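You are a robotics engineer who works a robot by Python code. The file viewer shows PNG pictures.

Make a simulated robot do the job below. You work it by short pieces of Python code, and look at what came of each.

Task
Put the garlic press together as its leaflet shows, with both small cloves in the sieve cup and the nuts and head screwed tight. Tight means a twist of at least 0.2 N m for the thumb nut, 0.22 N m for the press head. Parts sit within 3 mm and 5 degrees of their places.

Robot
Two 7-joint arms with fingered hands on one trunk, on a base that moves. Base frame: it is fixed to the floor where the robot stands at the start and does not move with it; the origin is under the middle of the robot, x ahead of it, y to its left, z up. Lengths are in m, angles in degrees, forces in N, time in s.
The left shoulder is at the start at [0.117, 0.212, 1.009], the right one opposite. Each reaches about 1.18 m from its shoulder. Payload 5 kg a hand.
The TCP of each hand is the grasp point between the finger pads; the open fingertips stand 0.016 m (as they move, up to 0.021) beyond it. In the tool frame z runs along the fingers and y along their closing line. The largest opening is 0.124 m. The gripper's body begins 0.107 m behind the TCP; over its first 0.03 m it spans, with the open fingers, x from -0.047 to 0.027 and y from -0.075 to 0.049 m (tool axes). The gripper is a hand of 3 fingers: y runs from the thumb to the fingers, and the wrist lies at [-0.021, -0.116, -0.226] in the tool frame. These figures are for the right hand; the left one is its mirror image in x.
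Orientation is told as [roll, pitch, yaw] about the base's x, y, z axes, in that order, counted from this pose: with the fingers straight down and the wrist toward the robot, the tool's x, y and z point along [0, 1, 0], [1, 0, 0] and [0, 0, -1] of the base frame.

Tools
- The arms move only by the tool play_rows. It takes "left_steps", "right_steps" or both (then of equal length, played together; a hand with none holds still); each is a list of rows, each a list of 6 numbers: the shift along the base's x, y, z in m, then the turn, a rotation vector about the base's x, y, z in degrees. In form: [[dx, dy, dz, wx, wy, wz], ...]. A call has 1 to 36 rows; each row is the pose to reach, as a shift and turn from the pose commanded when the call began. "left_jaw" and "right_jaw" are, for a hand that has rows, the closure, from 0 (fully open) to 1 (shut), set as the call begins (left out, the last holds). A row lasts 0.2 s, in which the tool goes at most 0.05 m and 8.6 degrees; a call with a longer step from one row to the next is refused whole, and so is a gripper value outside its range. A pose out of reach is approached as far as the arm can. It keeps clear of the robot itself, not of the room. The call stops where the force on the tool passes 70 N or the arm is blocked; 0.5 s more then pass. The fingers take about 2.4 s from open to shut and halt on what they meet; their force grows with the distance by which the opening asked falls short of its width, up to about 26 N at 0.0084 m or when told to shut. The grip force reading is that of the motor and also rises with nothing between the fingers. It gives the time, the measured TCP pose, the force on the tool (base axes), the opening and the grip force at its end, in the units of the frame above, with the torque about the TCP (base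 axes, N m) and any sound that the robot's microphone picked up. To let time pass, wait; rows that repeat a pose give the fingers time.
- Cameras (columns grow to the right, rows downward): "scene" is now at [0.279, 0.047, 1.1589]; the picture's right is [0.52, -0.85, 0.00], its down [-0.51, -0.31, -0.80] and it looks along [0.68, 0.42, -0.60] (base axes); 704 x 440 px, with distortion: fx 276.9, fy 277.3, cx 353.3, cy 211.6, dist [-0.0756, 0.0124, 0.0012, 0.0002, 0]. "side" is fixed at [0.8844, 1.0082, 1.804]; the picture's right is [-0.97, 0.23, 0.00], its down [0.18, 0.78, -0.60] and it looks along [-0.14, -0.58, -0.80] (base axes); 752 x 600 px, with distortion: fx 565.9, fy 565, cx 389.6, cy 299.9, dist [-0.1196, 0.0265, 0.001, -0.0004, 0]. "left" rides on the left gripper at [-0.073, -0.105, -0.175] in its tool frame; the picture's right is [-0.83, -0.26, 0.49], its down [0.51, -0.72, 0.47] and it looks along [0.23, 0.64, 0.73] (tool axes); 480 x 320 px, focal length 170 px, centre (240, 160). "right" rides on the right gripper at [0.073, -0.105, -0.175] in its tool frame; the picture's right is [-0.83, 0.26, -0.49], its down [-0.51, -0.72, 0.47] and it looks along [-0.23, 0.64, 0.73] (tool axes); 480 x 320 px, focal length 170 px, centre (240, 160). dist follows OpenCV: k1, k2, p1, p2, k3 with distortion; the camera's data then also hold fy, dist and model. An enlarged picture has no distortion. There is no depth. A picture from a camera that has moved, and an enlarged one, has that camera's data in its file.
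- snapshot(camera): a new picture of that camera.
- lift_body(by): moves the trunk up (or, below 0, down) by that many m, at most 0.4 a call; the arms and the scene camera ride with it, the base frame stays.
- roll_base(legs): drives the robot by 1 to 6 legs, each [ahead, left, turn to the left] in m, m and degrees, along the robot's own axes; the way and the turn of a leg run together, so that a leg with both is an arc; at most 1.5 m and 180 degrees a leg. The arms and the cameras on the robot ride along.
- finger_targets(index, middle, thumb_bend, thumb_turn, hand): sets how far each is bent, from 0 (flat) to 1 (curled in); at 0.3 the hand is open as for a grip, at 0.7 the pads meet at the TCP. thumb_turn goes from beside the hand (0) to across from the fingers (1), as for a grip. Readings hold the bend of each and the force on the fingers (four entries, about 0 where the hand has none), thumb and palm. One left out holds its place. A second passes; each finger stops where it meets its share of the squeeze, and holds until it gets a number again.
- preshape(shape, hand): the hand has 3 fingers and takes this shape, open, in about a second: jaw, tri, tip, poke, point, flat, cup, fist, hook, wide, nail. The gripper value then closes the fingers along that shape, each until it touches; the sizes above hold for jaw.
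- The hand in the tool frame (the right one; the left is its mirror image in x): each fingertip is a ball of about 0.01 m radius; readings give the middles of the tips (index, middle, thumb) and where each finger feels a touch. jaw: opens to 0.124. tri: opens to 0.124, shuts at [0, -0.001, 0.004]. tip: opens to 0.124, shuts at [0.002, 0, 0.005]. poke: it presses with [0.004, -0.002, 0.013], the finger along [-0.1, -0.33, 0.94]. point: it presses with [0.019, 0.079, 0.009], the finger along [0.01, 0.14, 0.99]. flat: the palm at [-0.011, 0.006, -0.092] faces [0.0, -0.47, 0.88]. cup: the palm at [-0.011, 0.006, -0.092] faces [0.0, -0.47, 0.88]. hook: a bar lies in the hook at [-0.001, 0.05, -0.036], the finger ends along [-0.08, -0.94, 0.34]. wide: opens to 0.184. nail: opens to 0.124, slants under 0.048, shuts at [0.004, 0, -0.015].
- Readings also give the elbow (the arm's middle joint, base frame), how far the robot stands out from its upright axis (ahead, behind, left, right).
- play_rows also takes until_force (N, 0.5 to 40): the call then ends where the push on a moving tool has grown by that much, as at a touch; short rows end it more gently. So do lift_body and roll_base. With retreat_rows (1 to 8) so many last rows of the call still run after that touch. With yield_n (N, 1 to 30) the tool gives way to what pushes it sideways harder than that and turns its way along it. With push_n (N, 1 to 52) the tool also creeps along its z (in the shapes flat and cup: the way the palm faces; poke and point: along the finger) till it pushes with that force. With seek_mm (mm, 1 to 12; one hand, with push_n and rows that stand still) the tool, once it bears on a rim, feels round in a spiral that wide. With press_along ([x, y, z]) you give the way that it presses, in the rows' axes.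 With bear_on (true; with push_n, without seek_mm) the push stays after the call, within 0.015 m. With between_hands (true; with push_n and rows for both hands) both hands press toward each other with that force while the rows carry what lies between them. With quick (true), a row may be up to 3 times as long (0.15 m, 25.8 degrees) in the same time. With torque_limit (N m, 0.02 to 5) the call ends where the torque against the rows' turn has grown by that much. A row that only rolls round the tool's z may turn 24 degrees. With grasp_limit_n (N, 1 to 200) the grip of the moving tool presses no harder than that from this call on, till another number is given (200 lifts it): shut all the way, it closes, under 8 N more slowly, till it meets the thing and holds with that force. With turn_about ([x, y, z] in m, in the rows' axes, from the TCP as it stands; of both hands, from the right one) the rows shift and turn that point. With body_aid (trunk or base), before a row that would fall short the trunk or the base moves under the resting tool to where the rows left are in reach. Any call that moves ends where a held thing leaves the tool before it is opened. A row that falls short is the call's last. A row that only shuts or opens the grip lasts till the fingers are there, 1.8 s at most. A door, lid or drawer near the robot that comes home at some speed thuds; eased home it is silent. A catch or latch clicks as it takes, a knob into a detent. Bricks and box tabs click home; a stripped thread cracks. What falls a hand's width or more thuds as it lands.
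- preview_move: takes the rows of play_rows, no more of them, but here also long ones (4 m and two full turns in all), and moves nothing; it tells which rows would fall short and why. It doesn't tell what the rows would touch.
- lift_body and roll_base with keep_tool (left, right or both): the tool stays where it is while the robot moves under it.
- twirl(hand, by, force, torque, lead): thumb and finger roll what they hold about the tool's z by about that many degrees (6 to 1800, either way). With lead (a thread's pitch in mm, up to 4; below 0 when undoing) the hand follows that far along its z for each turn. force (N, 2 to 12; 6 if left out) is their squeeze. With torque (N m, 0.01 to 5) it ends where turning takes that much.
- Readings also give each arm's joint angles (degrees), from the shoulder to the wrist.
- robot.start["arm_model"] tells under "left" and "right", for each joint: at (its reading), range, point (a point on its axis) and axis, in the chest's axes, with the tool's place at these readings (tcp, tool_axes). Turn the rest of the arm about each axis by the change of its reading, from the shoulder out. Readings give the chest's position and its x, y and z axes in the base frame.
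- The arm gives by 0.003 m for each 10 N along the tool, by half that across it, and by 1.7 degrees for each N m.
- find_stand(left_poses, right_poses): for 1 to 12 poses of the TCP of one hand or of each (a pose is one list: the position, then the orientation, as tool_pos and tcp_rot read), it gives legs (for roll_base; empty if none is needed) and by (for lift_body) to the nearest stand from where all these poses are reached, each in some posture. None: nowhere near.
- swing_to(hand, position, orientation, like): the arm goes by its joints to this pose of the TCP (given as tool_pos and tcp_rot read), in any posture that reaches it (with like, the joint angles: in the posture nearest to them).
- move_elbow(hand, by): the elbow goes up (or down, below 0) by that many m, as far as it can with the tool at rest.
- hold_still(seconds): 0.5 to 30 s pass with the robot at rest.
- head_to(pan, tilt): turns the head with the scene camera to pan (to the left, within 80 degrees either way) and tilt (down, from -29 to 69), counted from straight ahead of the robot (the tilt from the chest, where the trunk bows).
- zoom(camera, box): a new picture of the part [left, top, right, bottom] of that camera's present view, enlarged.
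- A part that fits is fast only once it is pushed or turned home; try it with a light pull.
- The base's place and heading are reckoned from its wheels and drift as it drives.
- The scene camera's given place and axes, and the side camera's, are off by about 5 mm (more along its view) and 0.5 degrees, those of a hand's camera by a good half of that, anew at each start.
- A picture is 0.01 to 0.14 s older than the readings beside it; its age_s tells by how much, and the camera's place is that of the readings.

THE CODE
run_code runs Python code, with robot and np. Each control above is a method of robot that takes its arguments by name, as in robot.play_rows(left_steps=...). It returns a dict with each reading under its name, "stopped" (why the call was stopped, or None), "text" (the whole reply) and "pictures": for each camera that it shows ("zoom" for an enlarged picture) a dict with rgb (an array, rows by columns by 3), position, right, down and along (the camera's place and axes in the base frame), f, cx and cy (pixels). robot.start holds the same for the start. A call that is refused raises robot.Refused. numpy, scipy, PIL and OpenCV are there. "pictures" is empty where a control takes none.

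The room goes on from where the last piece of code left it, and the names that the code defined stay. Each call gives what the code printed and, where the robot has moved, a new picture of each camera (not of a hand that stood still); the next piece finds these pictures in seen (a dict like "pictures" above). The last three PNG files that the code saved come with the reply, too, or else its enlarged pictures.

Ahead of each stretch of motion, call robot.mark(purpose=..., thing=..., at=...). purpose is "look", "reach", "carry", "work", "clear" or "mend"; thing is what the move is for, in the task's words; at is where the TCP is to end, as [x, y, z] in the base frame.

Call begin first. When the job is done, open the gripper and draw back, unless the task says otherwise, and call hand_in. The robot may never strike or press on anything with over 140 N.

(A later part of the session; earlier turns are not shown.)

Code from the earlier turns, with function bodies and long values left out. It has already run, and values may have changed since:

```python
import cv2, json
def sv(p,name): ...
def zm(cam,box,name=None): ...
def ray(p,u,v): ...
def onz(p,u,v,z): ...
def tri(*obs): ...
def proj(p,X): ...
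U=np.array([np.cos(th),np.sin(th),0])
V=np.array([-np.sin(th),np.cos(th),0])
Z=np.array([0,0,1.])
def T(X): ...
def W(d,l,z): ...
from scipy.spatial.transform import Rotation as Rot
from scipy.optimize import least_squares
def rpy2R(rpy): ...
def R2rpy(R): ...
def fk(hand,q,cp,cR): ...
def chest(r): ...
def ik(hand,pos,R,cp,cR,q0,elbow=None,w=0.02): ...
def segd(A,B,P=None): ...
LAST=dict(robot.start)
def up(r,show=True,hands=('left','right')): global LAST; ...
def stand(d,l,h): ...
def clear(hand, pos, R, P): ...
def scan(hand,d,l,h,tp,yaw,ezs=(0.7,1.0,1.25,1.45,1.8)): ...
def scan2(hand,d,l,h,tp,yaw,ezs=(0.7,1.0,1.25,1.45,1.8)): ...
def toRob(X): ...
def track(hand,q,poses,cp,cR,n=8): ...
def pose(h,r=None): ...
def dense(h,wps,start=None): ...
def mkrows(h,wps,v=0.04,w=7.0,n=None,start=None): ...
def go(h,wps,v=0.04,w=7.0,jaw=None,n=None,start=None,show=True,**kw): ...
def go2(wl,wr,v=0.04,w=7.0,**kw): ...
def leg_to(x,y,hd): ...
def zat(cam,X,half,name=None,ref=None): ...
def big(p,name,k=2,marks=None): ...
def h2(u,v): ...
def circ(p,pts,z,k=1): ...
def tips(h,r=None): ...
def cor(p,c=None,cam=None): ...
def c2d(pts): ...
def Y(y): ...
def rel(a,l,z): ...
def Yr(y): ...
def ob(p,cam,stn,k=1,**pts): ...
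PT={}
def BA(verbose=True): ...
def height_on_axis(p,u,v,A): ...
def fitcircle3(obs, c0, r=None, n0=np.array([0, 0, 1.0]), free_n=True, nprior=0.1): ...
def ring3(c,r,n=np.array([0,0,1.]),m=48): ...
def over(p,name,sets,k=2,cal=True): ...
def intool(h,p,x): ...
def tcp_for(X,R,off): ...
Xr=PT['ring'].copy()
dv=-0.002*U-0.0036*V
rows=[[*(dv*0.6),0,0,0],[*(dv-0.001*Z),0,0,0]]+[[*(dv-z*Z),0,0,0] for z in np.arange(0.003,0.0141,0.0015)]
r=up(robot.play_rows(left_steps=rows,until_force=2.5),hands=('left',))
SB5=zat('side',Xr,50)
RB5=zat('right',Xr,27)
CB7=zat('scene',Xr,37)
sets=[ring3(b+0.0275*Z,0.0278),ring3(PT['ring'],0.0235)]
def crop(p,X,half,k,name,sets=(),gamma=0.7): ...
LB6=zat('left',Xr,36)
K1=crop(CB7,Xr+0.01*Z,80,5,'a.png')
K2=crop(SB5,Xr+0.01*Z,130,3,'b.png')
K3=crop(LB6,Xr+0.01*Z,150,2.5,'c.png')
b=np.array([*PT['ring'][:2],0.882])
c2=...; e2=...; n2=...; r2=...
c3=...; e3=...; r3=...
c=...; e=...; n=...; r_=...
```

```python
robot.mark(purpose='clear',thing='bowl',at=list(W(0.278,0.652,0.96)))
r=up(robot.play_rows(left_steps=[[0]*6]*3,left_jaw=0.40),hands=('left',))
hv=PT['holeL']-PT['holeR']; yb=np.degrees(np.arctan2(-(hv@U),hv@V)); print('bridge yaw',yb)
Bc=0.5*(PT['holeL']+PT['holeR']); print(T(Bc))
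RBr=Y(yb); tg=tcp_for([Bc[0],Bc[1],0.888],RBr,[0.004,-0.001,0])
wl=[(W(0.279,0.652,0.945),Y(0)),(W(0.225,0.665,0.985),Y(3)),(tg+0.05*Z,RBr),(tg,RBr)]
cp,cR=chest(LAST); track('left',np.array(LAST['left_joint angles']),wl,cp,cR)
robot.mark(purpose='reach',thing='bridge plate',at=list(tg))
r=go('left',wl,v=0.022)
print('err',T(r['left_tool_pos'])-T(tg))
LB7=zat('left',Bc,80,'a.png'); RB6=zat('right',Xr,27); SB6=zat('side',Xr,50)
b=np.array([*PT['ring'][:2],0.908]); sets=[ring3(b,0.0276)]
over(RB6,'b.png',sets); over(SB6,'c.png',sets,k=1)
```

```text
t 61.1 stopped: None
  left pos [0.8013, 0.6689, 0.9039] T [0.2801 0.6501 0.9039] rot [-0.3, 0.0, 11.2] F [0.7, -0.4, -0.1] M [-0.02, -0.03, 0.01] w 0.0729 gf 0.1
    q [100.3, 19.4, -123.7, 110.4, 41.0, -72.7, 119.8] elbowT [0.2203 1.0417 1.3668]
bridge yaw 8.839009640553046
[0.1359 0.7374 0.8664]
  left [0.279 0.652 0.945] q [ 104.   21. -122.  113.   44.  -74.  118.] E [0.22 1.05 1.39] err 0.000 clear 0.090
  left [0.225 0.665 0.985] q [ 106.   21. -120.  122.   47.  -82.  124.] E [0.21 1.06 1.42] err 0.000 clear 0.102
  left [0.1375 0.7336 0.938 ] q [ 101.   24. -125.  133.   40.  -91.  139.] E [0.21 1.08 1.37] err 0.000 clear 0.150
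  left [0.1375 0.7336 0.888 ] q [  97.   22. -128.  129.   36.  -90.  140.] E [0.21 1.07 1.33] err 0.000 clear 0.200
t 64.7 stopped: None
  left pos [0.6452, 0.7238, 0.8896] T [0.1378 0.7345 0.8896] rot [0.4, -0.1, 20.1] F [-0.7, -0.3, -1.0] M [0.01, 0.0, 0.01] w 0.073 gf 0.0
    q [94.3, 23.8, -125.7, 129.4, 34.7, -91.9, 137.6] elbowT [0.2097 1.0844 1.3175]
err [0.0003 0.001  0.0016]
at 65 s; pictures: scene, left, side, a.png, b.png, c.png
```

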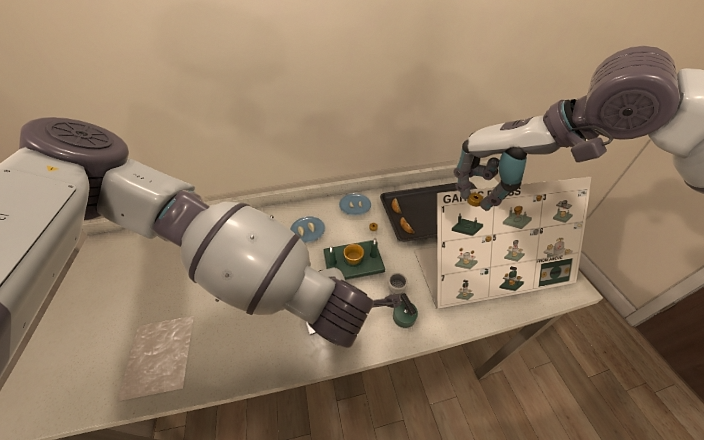

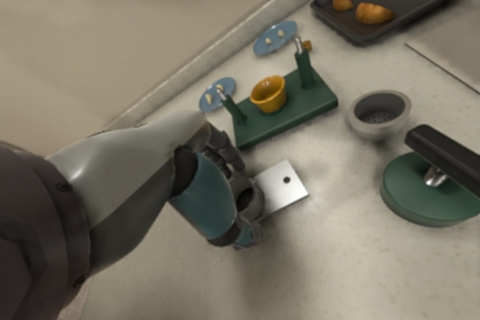

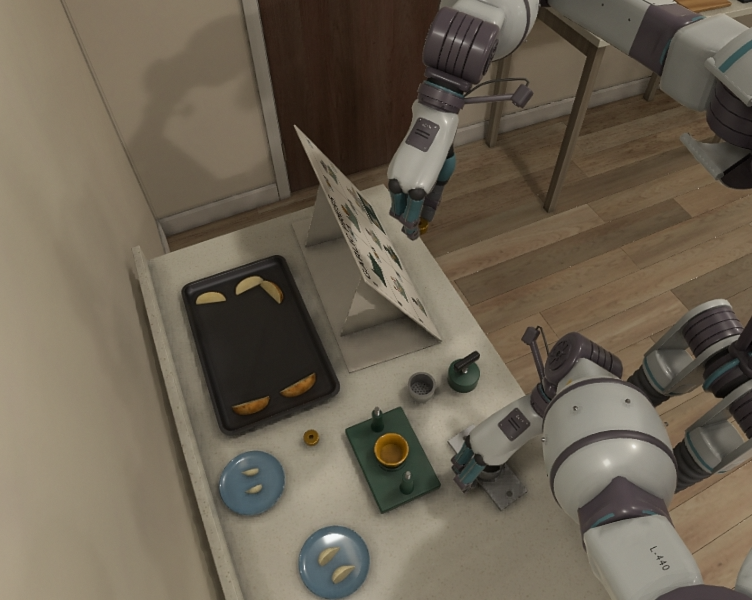

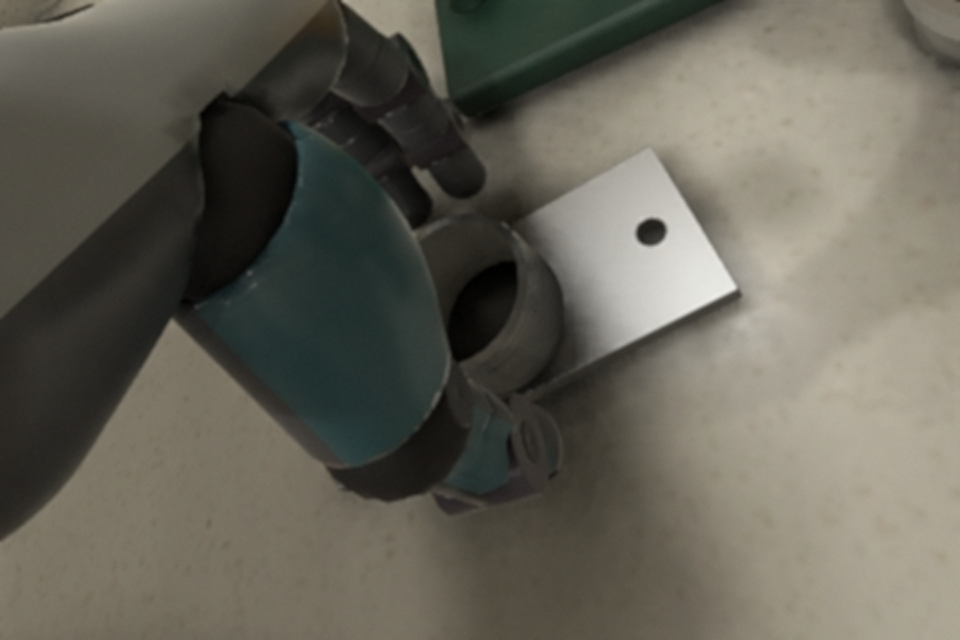

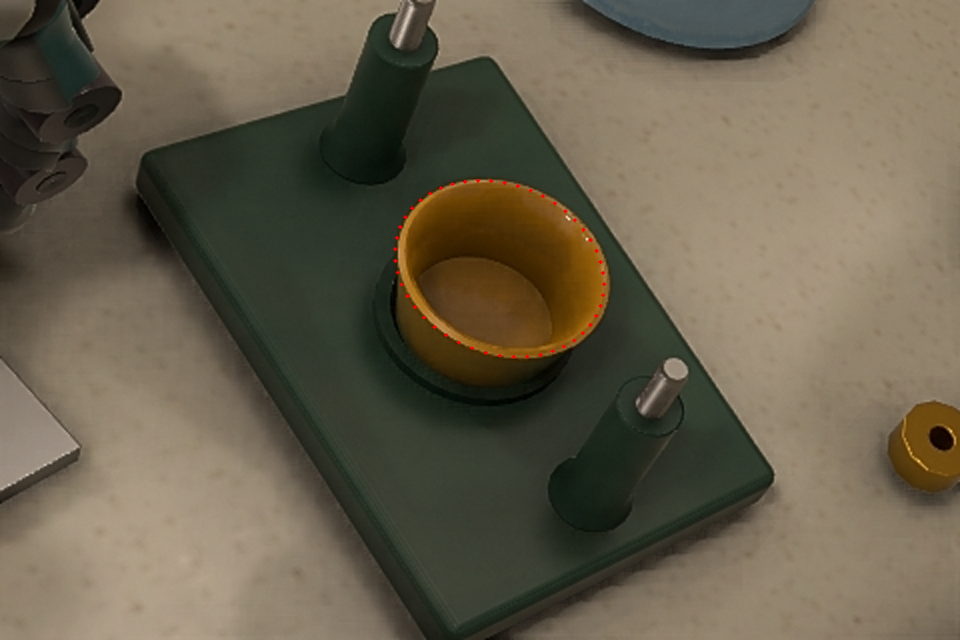

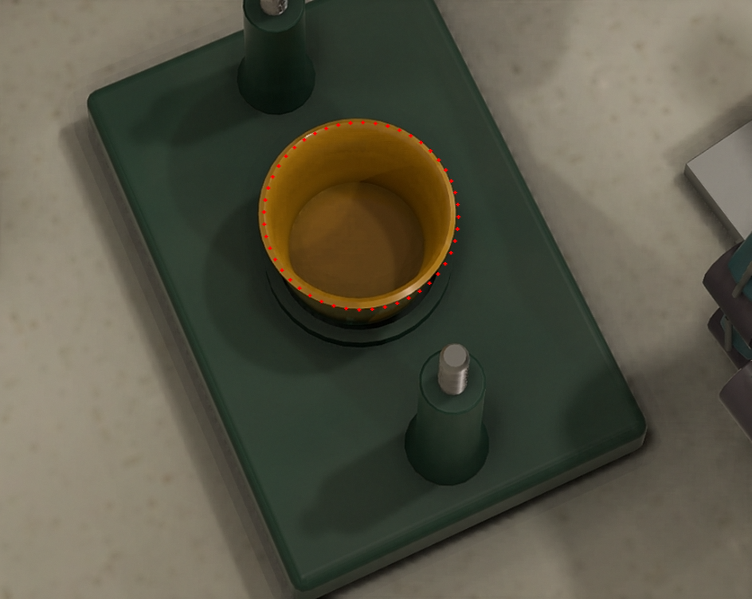

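```python
print(proj(cor(LB7),PT['holeR'])*2)
LB8=zat('left',PT['ring']+0.05*Z,42,'b.png')
print(proj(cor(LB8),[PT['studL'],PT['studR'],PT['nut1']])*2)
r=up(robot.play_rows(left_steps=[[*(-0.0015*Z-0.0007*V),0,0,0]]*5,left_jaw=1.0,grasp_limit_n=15),hands=('left',))
print(r['left_finger forces'],r['left_fingertips'],r.get('left_touch'))
LB9=zat('left',PT['holeR'],40,'a.png'); SB7=zat('side',Bc,55,'c.png')
```

```text
[[646.3403 226.1346]]
[[185.3248 413.1308]
 [786.0868  24.4662]
 [838.4012  82.792 ]]
t 66.2 stopped: None
  left pos [0.6447, 0.7245, 0.8875] T [0.1374 0.7353 0.8875] rot [0.4, 0.0, 20.1] F [-0.3, 0.0, -0.2] M [0.0, 0.03, 0.0] w 0.0447 gf 15.2
    q [94.1, 23.8, -125.7, 129.2, 34.5, -91.8, 137.6] elbowT [0.2089 1.0798 1.3162]
[1.0, 1.2, 0.0, 0.0, 2.4, 0.0] [[-0.0089, 0.0291, 0.0059], [0.0158, 0.0296, 0.005], [-0.0007, -0.038, 0.0049]] [[-0.0076, 0.0209, 0.0052], [0.0134, 0.0209, 0.0059], [0.0019, -0.0288, 0.0042]]
at 66 s; pictures: scene, left, side, b.png, a.png, c.png
```

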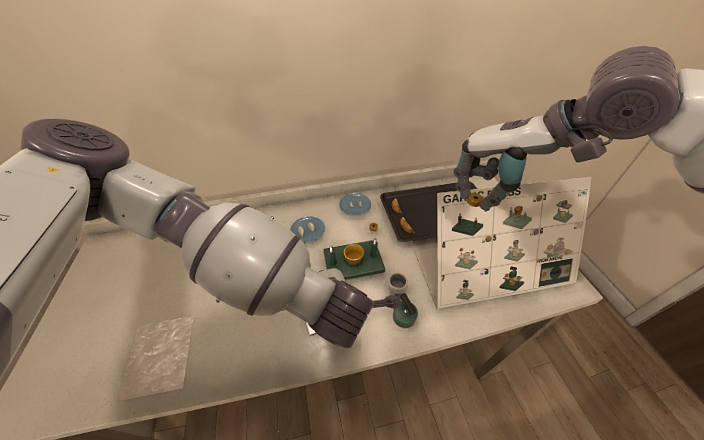

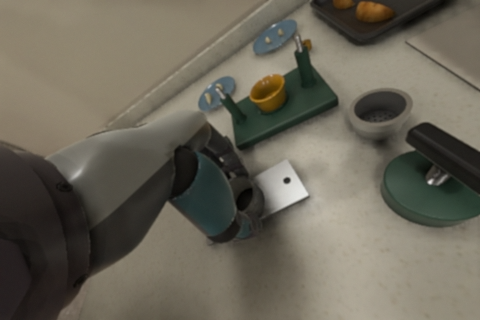

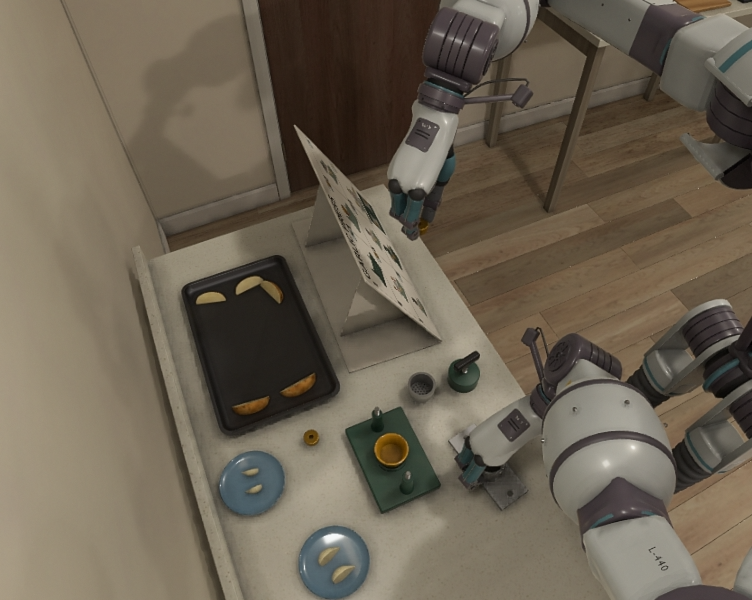

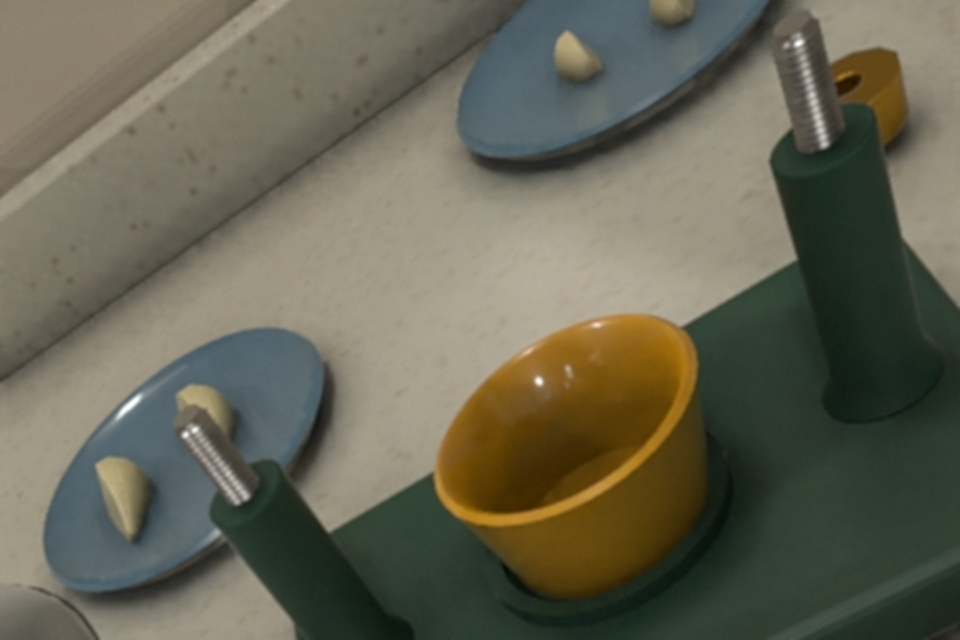

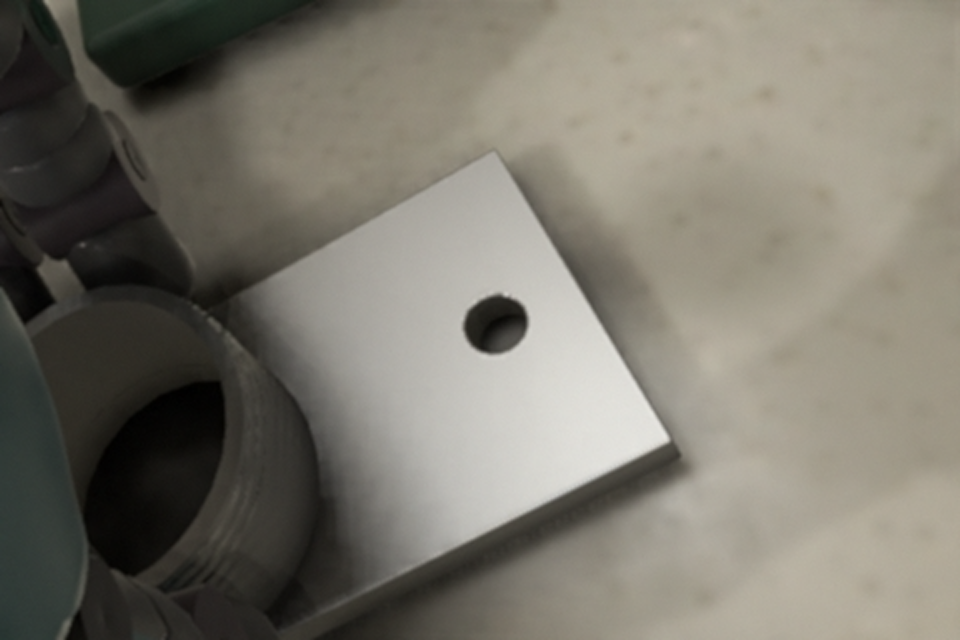

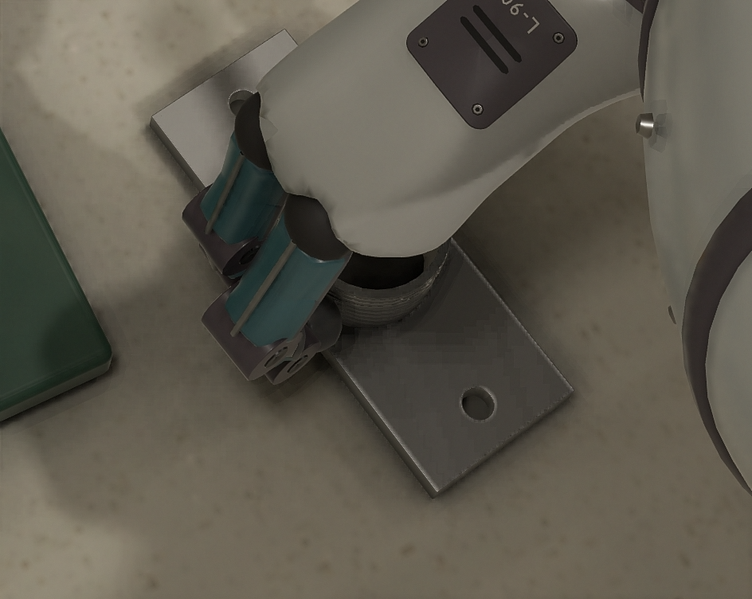

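```python
ob(LB7,'left','B',2,holeR=(651,231)); ob(LB8,'left','B',2,studL=(190,415),studR=(795,26))
BA()
t,R=pose('left')
hR=onz(cor(LB9),496/2,323/2,PT['holeR'][2]); hL=onz(cor(SB7),478.5,404,PT['holeL'][2])
print(T(hR),T(hL),T(onz(cor(SB7),244,104,PT['holeL'][2])),np.linalg.norm(hR-hL))
oR,oL=R.T@(hR-t),R.T@(hL-t); print(oR,oL)
def bridge_target(oL,oR,zhole):
    a=oL-oR; s=PT['studL']-PT['studR']
    Rt=Y(0); aw=Rt@a; dy=np.degrees(np.arctan2(aw[0]*s[1]-aw[1]*s[0],aw[0]*s[0]+aw[1]*s[1]))
    Rt=Y(dy); c=0.5*(PT['studL']+PT['studR']); c[2]=zhole
    return tcp_for(c,Rt,0.5*(oL+oR)),Rt,dy
tg,Rt,dy=bridge_target(oL,oR,0.966); print(T(tg),dy)
```

```text
scene 0 studL [ 1.2 -0.5]
    scene 0 barrel [-1.7  1.1]
    scene 0 sieve [-0.7  0.9]
    left 0 holeR [ 1.3 -1.6]
    left 0 nut1 [-1.1 -1.1]
    side B barrel [ 0.8 -0.6]
    right A nut2 [-0.9 -0. ]
    left A bowl [-1.9 -1.3]
    left B studL [0.2 0.9]
    scene B sieve [ 1.1 -0.5]
    right B sieve [ 0.6 -0.8]
    left B barrel [ 0.3 -3.1]
    left B sieve [-0.9 -1.2]
    left B holeR [-0.2 -1.1]
cost 38.15582970064213 180
scene [ -1.89  -1.26 -14.61   0.26  -0.28  -0.06] [1.38 1.42 1.5  0.08 0.12 0.12]
side [ 4.52 -8.67  4.49 -0.17  0.46 -0.07] [4.87 5.63 2.85 0.34 0.29 0.15]
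left [ 5.32 -0.97  3.89 -0.17  0.08 -0.18] [0.92 0.94 1.32 0.12 0.07 0.09]
right [-2.45 -0.62  1.84  0.12 -0.03 -0.37] [1.13 1.15 1.65 0.1  0.11 0.13]
{'0': array([ 0.3498, -3.279 ,  0.2218]), 'A': array([ 1.5982,  0.3594, -0.2017]), 'B': array([0., 0., 0.])}
barrel [0.1351 0.7369 0.8939] [0.7 0.7 1.7]
bowl [0.4551 0.0718 0.8886] [2.5 3.6 1.8]
holeL [0.1262 0.7961 0.8656] [0.7 0.5 1.6]
holeR [0.145  0.6776 0.8656] [0.6 0.5 1.6]
nut1 [0.3909 0.5651 0.8749] [0.6 0.6 1.5]
nut2 [0.3681 0.0694 0.8749] [2.5 3.4 1.5]
ring [0.2782 0.6564 0.8814] [0.7 0.6 1.7]
sieve [0.1735 0.5604 0.8903] [0.7 0.6 1.7]
studL [0.2792 0.717  0.9494] [0.6 0.5 1.5]
studR [0.2783 0.5968 0.9495] [0.5 0.5 1.5]
tR_nut [ 0.0001 -0.0012  0.003 ] [1.  0.7 1.9]
[0.1433 0.68   0.8656] [0.1245 0.7961 0.8656] [0.1428 0.677  0.8656] 0.11758310512653604
[-0.0557 -0.0027  0.0215] [ 0.0619 -0.0035  0.0223]
[0.2819 0.6537 0.9879] -0.811705284539532
at 66 s; pictures: none, as the robot has not moved
```

```python
oR=oR+np.array([-0.0012,0,0]); 
tg,Rt,dy=bridge_target(oL,oR,0.963)
t,R=pose('left')
wl=[(t+0.03*Z,R),(W(0.165,0.715,0.985),Y(6)),(tg+0.012*Z-0.03*U,Rt),(tg,Rt)]
robot.mark(purpose='carry',thing='bridge plate',at=list(tg-0.026*Z))
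rows=[[0]*6]+mkrows('left',wl,v=0.02)
r=up(robot.play_rows(left_steps=rows),hands=('left',))
print('err',T(r['left_tool_pos'])-T(tg)); print(r['left_finger forces'],r['left_fingertips'],r.get('left_touch'))
LB10=zat('left',PT['studR'],40,'a.png'); SB8=zat('side',PT['ring']+0.075*Z,55,'b.png'); CB8=zat('scene',PT['ring']+0.075*Z,37,'c.png'); RB7=zat('right',PT['ring']+0.075*Z,32)
```

```text
t 69.7 stopped: None
  left pos [0.8017, 0.6713, 0.9843] T [0.281  0.6524 0.9843] rot [-0.1, 0.1, 10.7] F [0.1, 0.1, -1.2] M [-0.02, -0.04, -0.01] w 0.0431 gf 14.9
    q [103.8, 23.3, -116.9, 115.0, 46.3, -76.9, 113.7] elbowT [0.2119 1.0764 1.3971]
err [-0.0009 -0.0019 -0.0006]
[9.6, 5.4, 0.0, 0.1, 14.0, 0.0] [[-0.0079, 0.0292, 0.0053], [0.0154, 0.0301, 0.0043], [-0.001, -0.0353, 0.0033]] [[-0.0074, 0.0228, 0.0053], [0.013, 0.0234, 0.0042], [0.0015, -0.0269, 0.0018]]
at 70 s; pictures: scene, left, side, a.png, b.png, c.png
```

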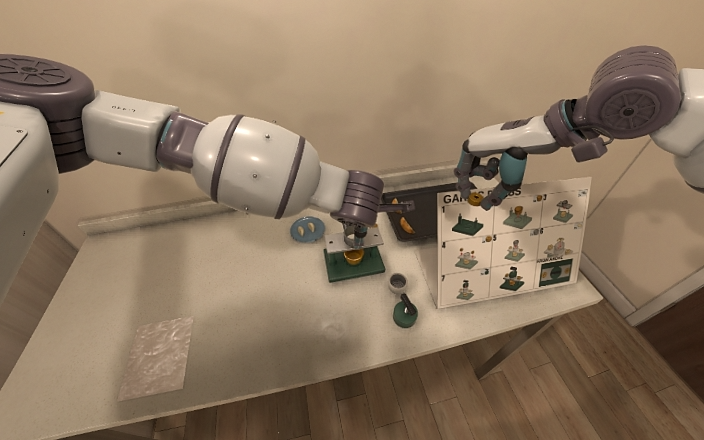

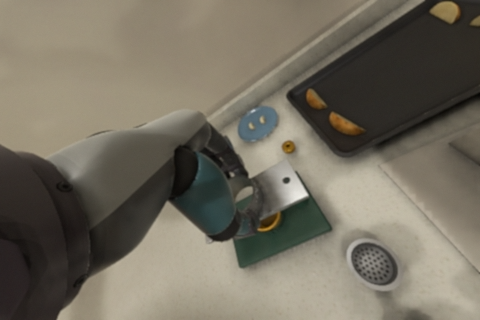

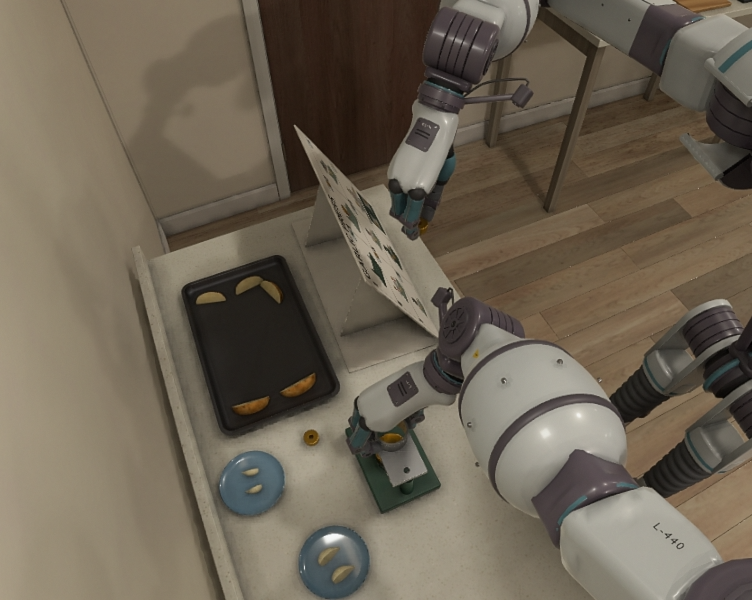

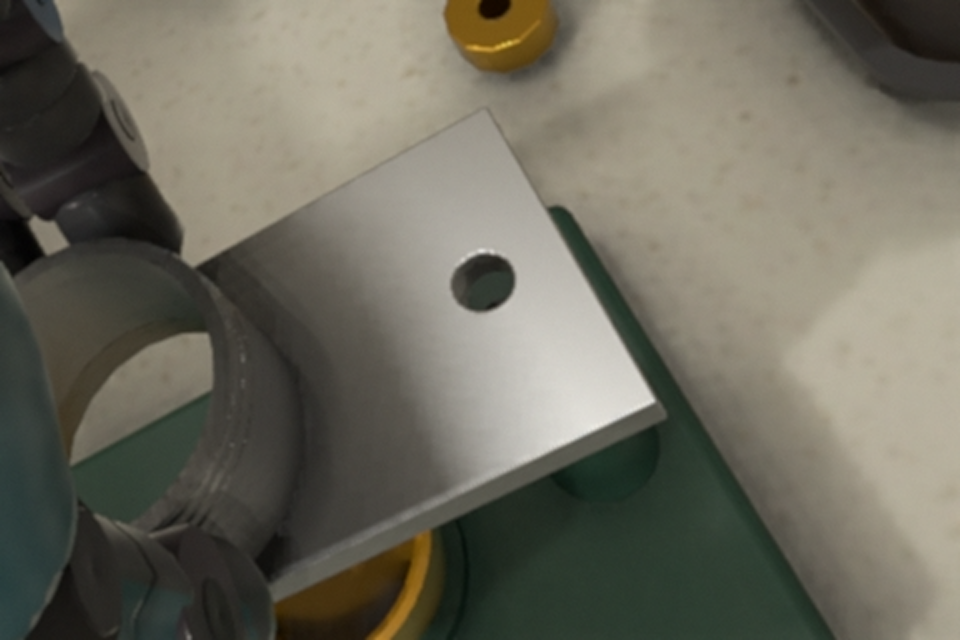

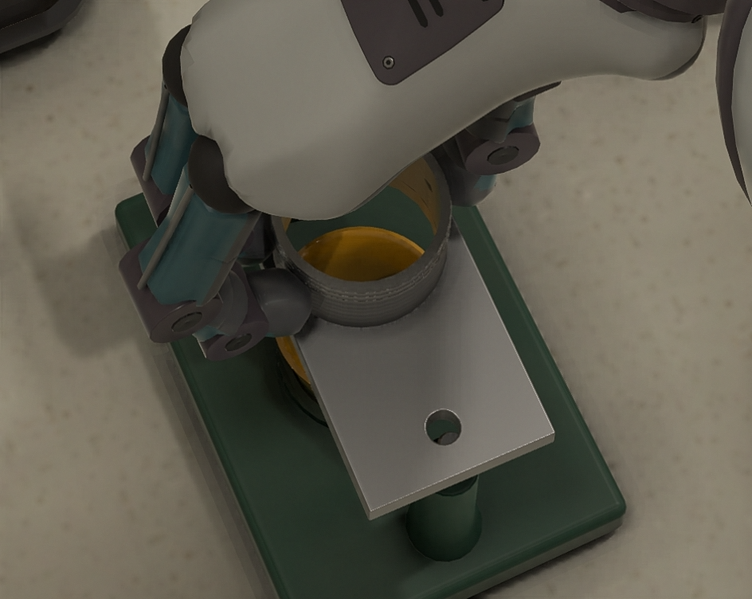

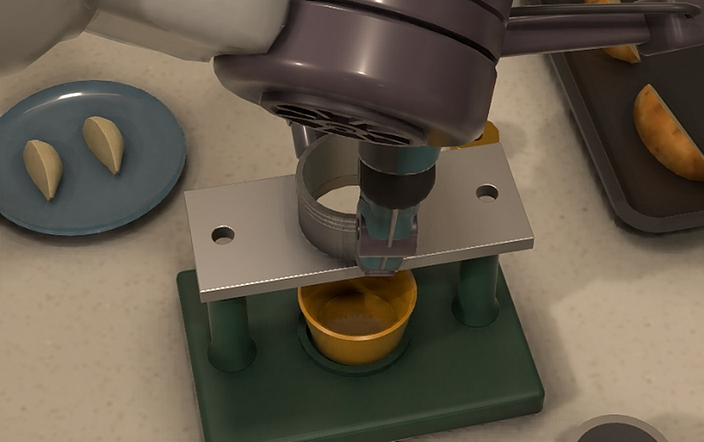

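```python
sets=[np.array([PT['studL'],PT['studR'],PT['nut1']]),np.r_[ring3(np.array([*PT['studL'][:2],0.8785]),0.0122),ring3(np.array([*PT['studR'][:2],0.8785]),0.0122)]]
over(RB7,'a.png',sets); over(CB8,'b.png',sets); over(LB10,'c.png',sets)
hL,e=tri((cor(SB8),443.5,427),(cor(CB8),223,235.5)); print('L',T(hL),e,T(hL)-T(PT['studL']))
hR,e=tri((cor(LB10),483/2,280/2),(cor(CB8),487,192.5)); print('R',T(hR),e,T(hR)-T(PT['studR']))
```

```text
L [0.2817 0.7158 0.9626] [0.0, 0.0] [ 0.0025 -0.0012  0.0132]
R [0.2763 0.5965 0.9665] [0.0002, 0.0002] [-0.0021 -0.0003  0.017 ]
at 70 s; pictures: a.png, b.png, c.png
```

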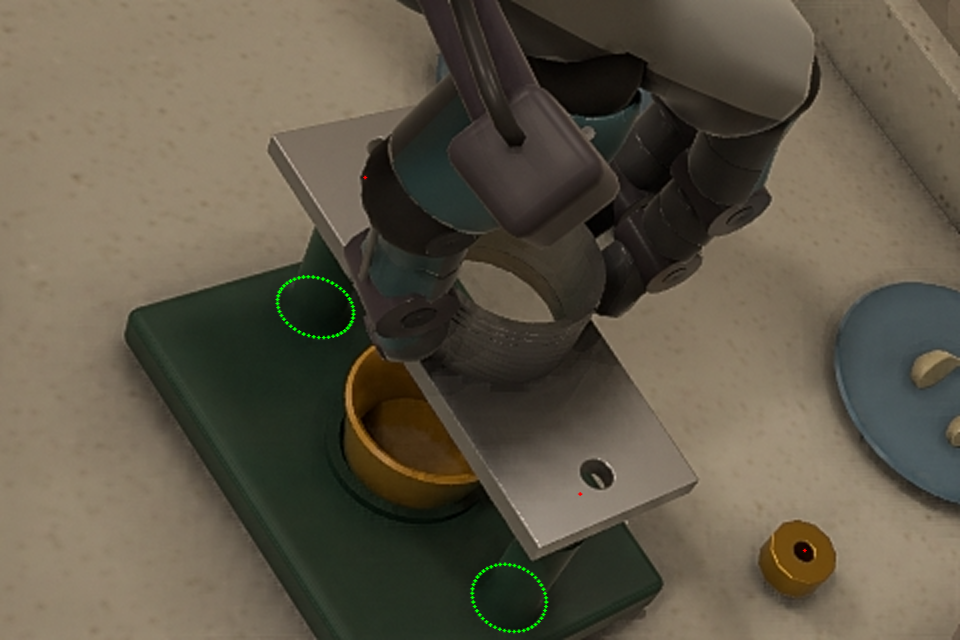

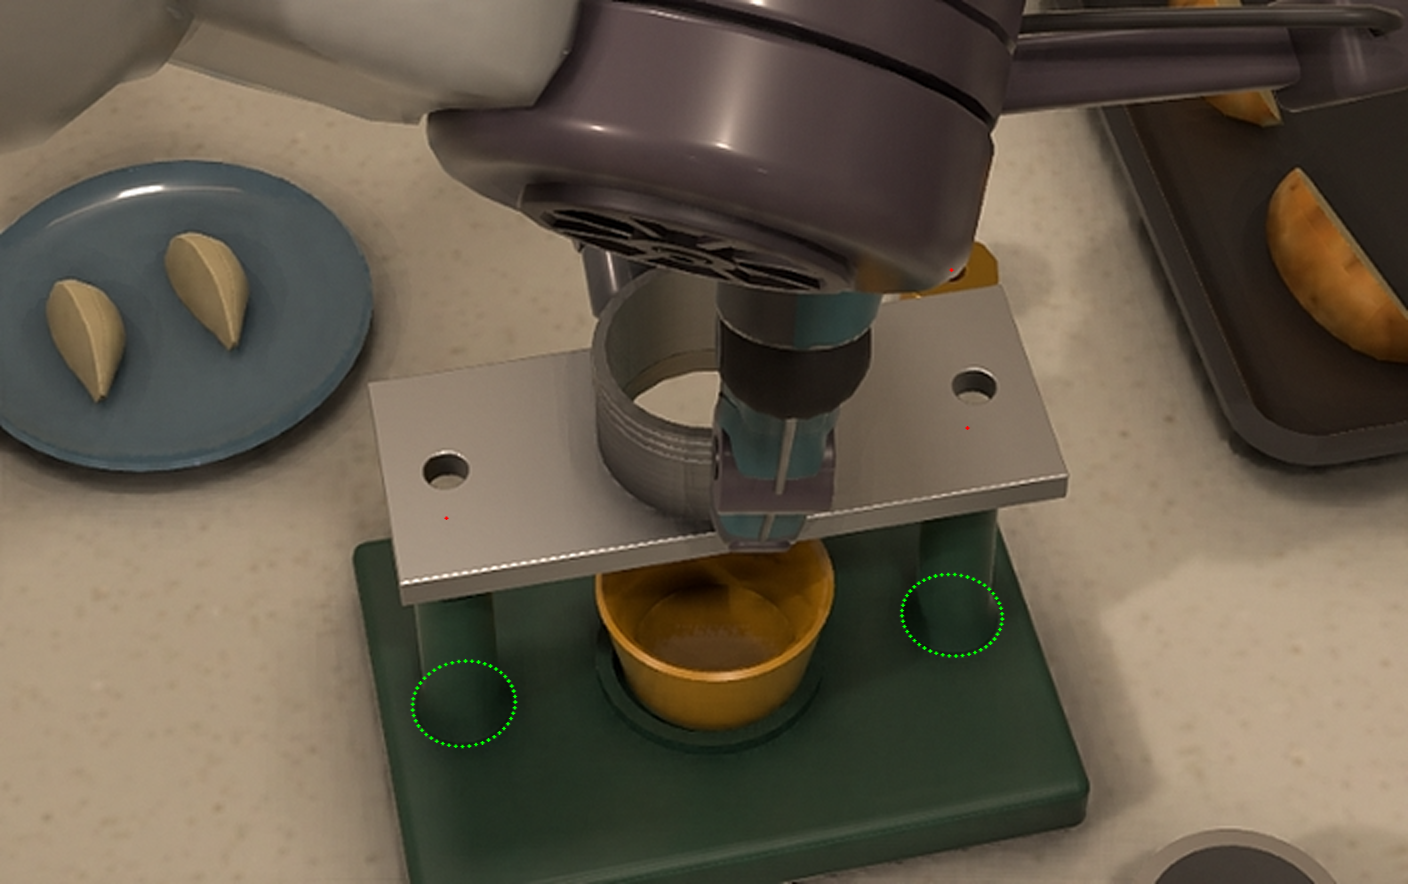

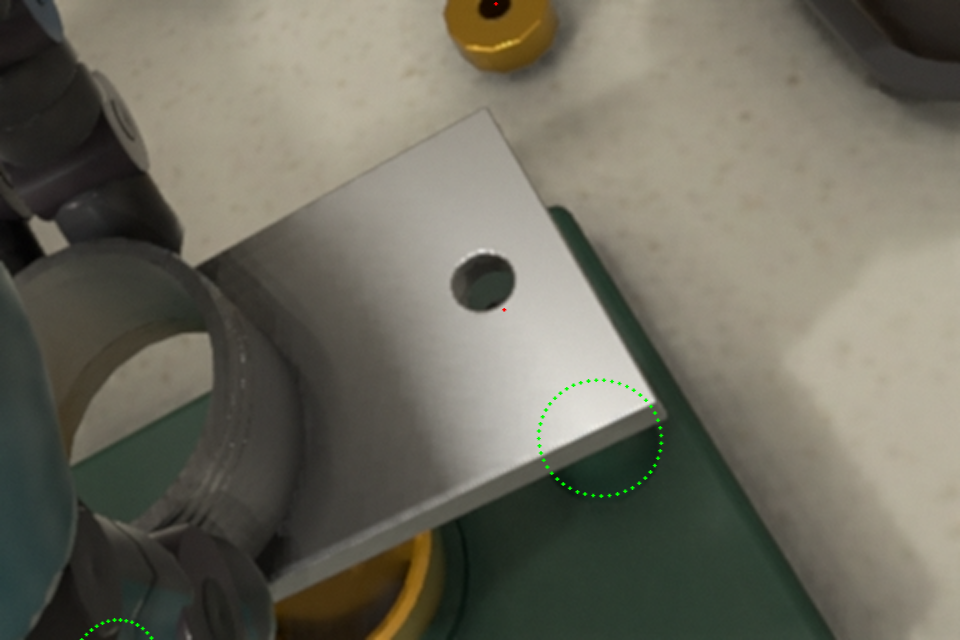

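```python
def fitpose(model,obs,c0,R0_):
    def f(x):
        R=Rot.from_rotvec(x[3:6],degrees=True).as_matrix()@R0_; c=c0+x[:3]*1e-3; e=[]
        M=model(x[6:]) if callable(model) else model
        for p,k,pts in obs:
            q=cor(p)
            for n,uv in pts.items():
                X=c+R@np.array(M[n]); e+=list((proj(q,X)[0]-np.array(uv)/k)/p['f']*np.linalg.norm(X-q['position'])*1e3)
        return np.array(e)
    s=least_squares(f,np.zeros(8 if callable(model) else 6)); x=s.x
    return c0+x[:3]*1e-3,Rot.from_rotvec(x[3:6],degrees=True).as_matrix()@R0_,x,s.fun
RT=np.array([U,V,Z]).T
def plate(x):
    w=0.028+x[0]*1e-3; L=0.075+x[1]*1e-3
    return dict(hL=(0,.06,0),hR=(0,-.06,0),FR=(-w,-L,0),BR=(w,-L,0),FL=(-w,L,0),BL=(w,L,0))
c,R,x,e=fitpose(plate,[(CB8,2,dict(hL=(446,471),hR=(974,385),FR=(1067,476),BR=(1001,285),FL=(401,581),BL=(370,382))),
 (LB10,2,dict(hR=(483,280),FR=(655,401),BR=(487,108))),(RB7,2,dict(hR=(597,474),FR=(538,551),BR=(697,479),FL=(271,135))),
 (SB8,1,dict(hL=(443.5,427),FL=(554,434),BL=(370,513)))],W(0.279,0.657,0.963),RT)
print(T(c),Rot.from_matrix(RT.T@R).as_rotvec(degrees=True),x[6:],e.round(1))
for n,s in(('hL','studL'),('hR','studR')): print(n,T(c+R@np.array(plate(x[6:])[n]))-T(PT[s]))
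```

```text
[0.2799 0.6559 0.9629] [-0.4198 -0.3829 -1.8799] [ 0.7394 -1.2766] [-0.1 -0.   0.   0.9 -0.   0.6  0.1  0.3 -0.3  0.8 -0.3 -0.   0.4 -0.4 -0.1 -0.9  0.2 -0.7 -0.4 -0.2 -0.1 -1.1  0.2  0.1  0.3 -0.2 -0.1  0.2  0.3 -0.2 -0.2
 -0.6]
hL [ 0.0026 -0.0011  0.013 ]
hR [-0.0004 -0.0008  0.0138]
at 70 s; pictures: none, as the robot has not moved
```

```python
t0,R0m=pose('left')
dv=-0.0011*U+0.001*V; off=c-t0
rows=[[*(dv*0.7),0,0,1.0],[*(dv-0.002*Z),0,0,1.43],[*(dv-0.004*Z),0,0,1.43]]+[[*(dv-z*Z),0,0,1.43] for z in list(np.arange(0.006,0.0125,0.002))+list(np.arange(0.015,0.0315,0.003))]
r=up(robot.play_rows(left_steps=rows,until_force=4,turn_about=off.round(4).tolist()),hands=('left',))
print(T(r['left_tool_pos'])-T(t0))
SB9=zat('side',PT['ring']+0.06*Z,55,'b.png'); CB9=zat('scene',PT['ring']+0.06*Z,37,'c.png'); LB11=zat('left',PT['studR'],40,'a.png')
```

```text
t 73.0 stopped: stopped in row 13 (left hand): the force on the tool changed by as much as was asked; the commanded pose now lies on the row's line, as far along as the tool got
  left pos [0.8013, 0.6728, 0.9581] T [0.2809 0.6539 0.9581] rot [-0.1, -0.1, 11.9] F [-0.6, 0.8, -0.6] M [0.03, -0.02, 0.02] w 0.0412 gf 14.8
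    q [101.4, 22.7, -117.8, 113.8, 44.1, -77.2, 115.6] elbowT [0.2134 1.0688 1.3785]
[-0.0001  0.0015 -0.0262]
at 73 s; pictures: scene, left, side, b.png, c.png, a.png
```

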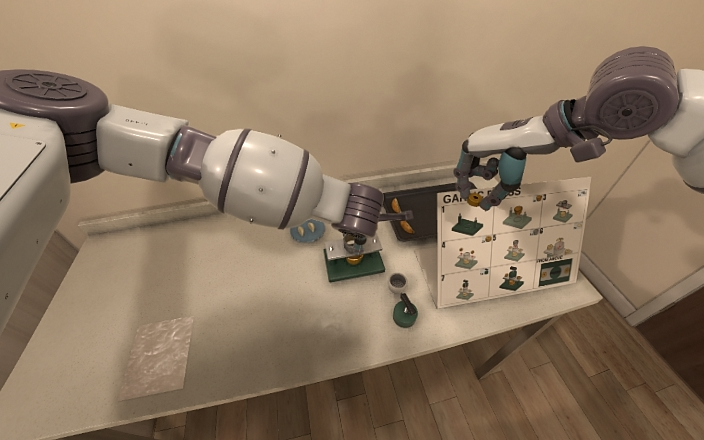

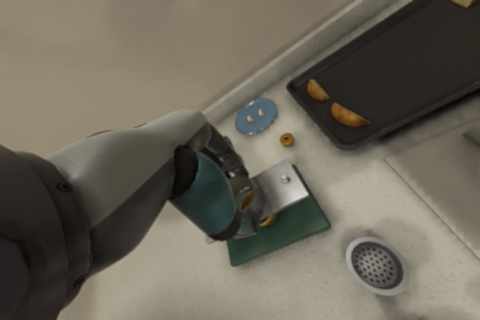

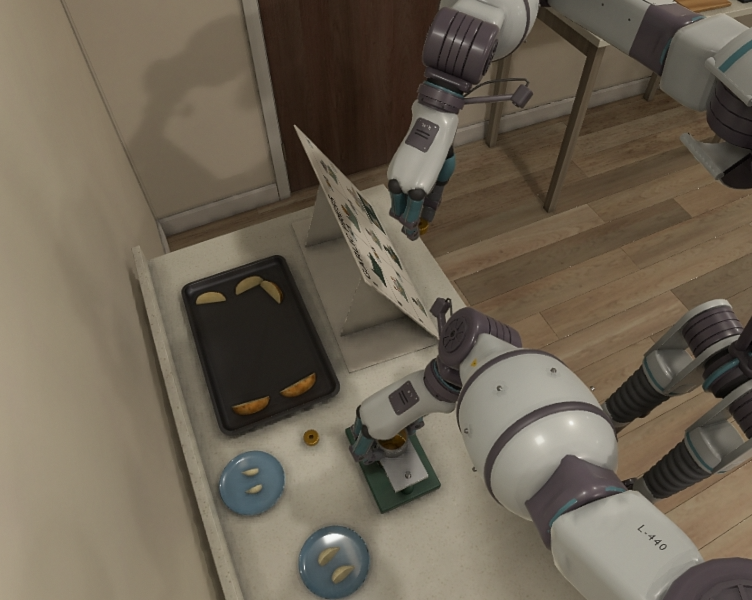

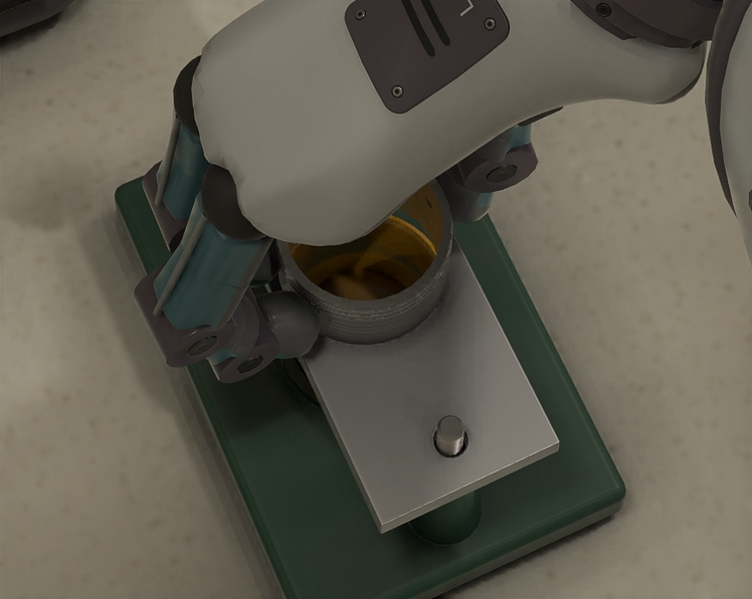

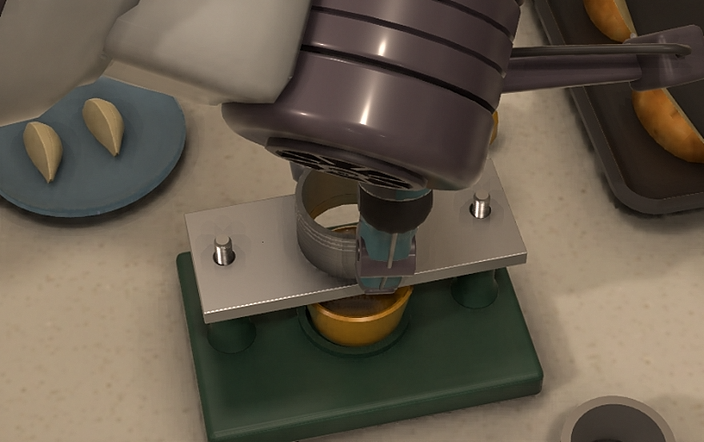

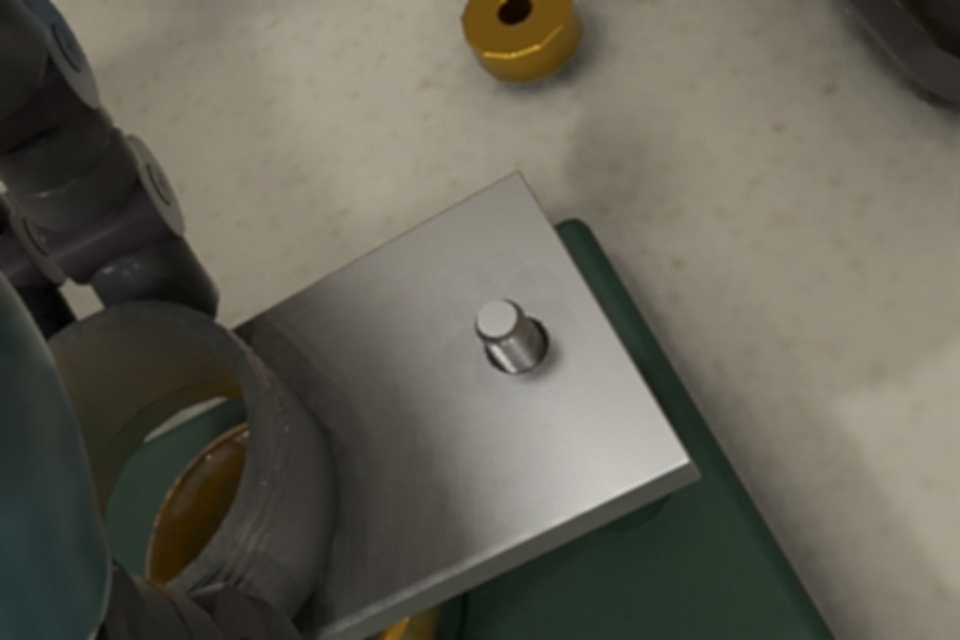

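```python
from scipy.ndimage import map_coordinates
def pitch(p,A,z0,z1,rad):
    q=cor(p); d=q['position']-A; d[2]=0; d/=np.linalg.norm(d); s=np.cross(Z,d)
    zs=np.arange(z0,z1,0.00005); g=p['rgb'].astype(float).mean(2); out=[]
    for a in np.radians(np.arange(-40,41,10)):
        X=np.array([[*A[:2],z] for z in zs])+rad*(np.cos(a)*d+np.sin(a)*s); uv=proj(q,X)
        v=map_coordinates(g,[uv[:,1],uv[:,0]],order=3); v-=np.polyval(np.polyfit(zs,v,3),zs)
        out.append(np.abs(np.fft.rfft(v*np.hanning(len(v)),8192)))
    F=np.mean(out,0); fr=np.fft.rfftfreq(8192,0.05); m=(fr>0.2)&(fr<2); return 1/fr[m][np.argmax(F[m])]
print('pitch',pitch(LB8,PT['studR'],0.933,0.948,0.0037),pitch(LB8,PT['studL'],0.933,0.948,0.0037))
robot.mark(purpose='clear',thing='bridge plate',at=list(W(0.30,0.86,1.03)))
r=up(robot.play_rows(left_steps=[[0]*6]*3,left_jaw=0.40),hands=('left',))
t,R=pose('left')
wl=[(t+0.045*Z,R),(W(0.285,0.73,1.04),Y(-15)),(W(0.30,0.86,1.03),Y(-45))]
cp,cR=chest(LAST); track('left',np.array(LAST['left_joint angles']),wl,cp,cR)
r=go('left',wl,v=0.03)
SB10=zat('side',PT['ring']+0.06*Z,55,'b.png'); CB10=zat('scene',PT['ring']+0.06*Z,37,'c.png'); LB12=zat('left',PT['ring']+0.06*Z,45,'a.png'); RB8=zat('right',PT['ring']+0.06*Z,32); RB9=zat('right',pose('right')[0],27)
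```

```text
pitch 1.2641975308641975 1.2603076923076924
t 75.0 stopped: None
  left pos [0.8011, 0.6729, 0.958] T [0.2807 0.6541 0.958 ] rot [-0.1, -0.1, 12.0] F [0.3, -0.5, 0.4] M [-0.02, 0.02, -0.02] w 0.0753 gf 0.0
    q [101.4, 22.7, -117.8, 113.8, 44.2, -77.2, 115.7] elbowT [0.2134 1.0688 1.3785]
  left [0.2807 0.6541 1.003 ] q [ 105.   24. -116.  116.   48.  -79.  114.] E [0.21 1.08 1.41] err 0.000 clear 0.102
  left [0.285 0.73  1.04 ] q [ 111.   37. -119.  124.   46.  -65.   97.] E [0.18 1.19 1.44] err 0.000 clear 0.124
  left [0.3  0.86 1.03] q [ 121.   55. -134.  122.   56.  -33.   50.] E [0.08 1.32 1.46] err 0.000 clear 0.230
t 78.2 stopped: None
  left pos [0.7809, 0.8771, 1.0319] T [0.3009 0.8583 1.0319] rot [-0.2, -0.3, -33.5] F [-0.2, -0.2, 0.5] M [0.01, 0.0, -0.03] w 0.0753 gf 0.1
    q [113.9, 58.4, -124.4, 122.2, 57.9, -36.9, 45.1] elbowT [0.076  1.3327 1.4273]
at 78 s; pictures: scene, left, side, b.png, c.png, a.png
```

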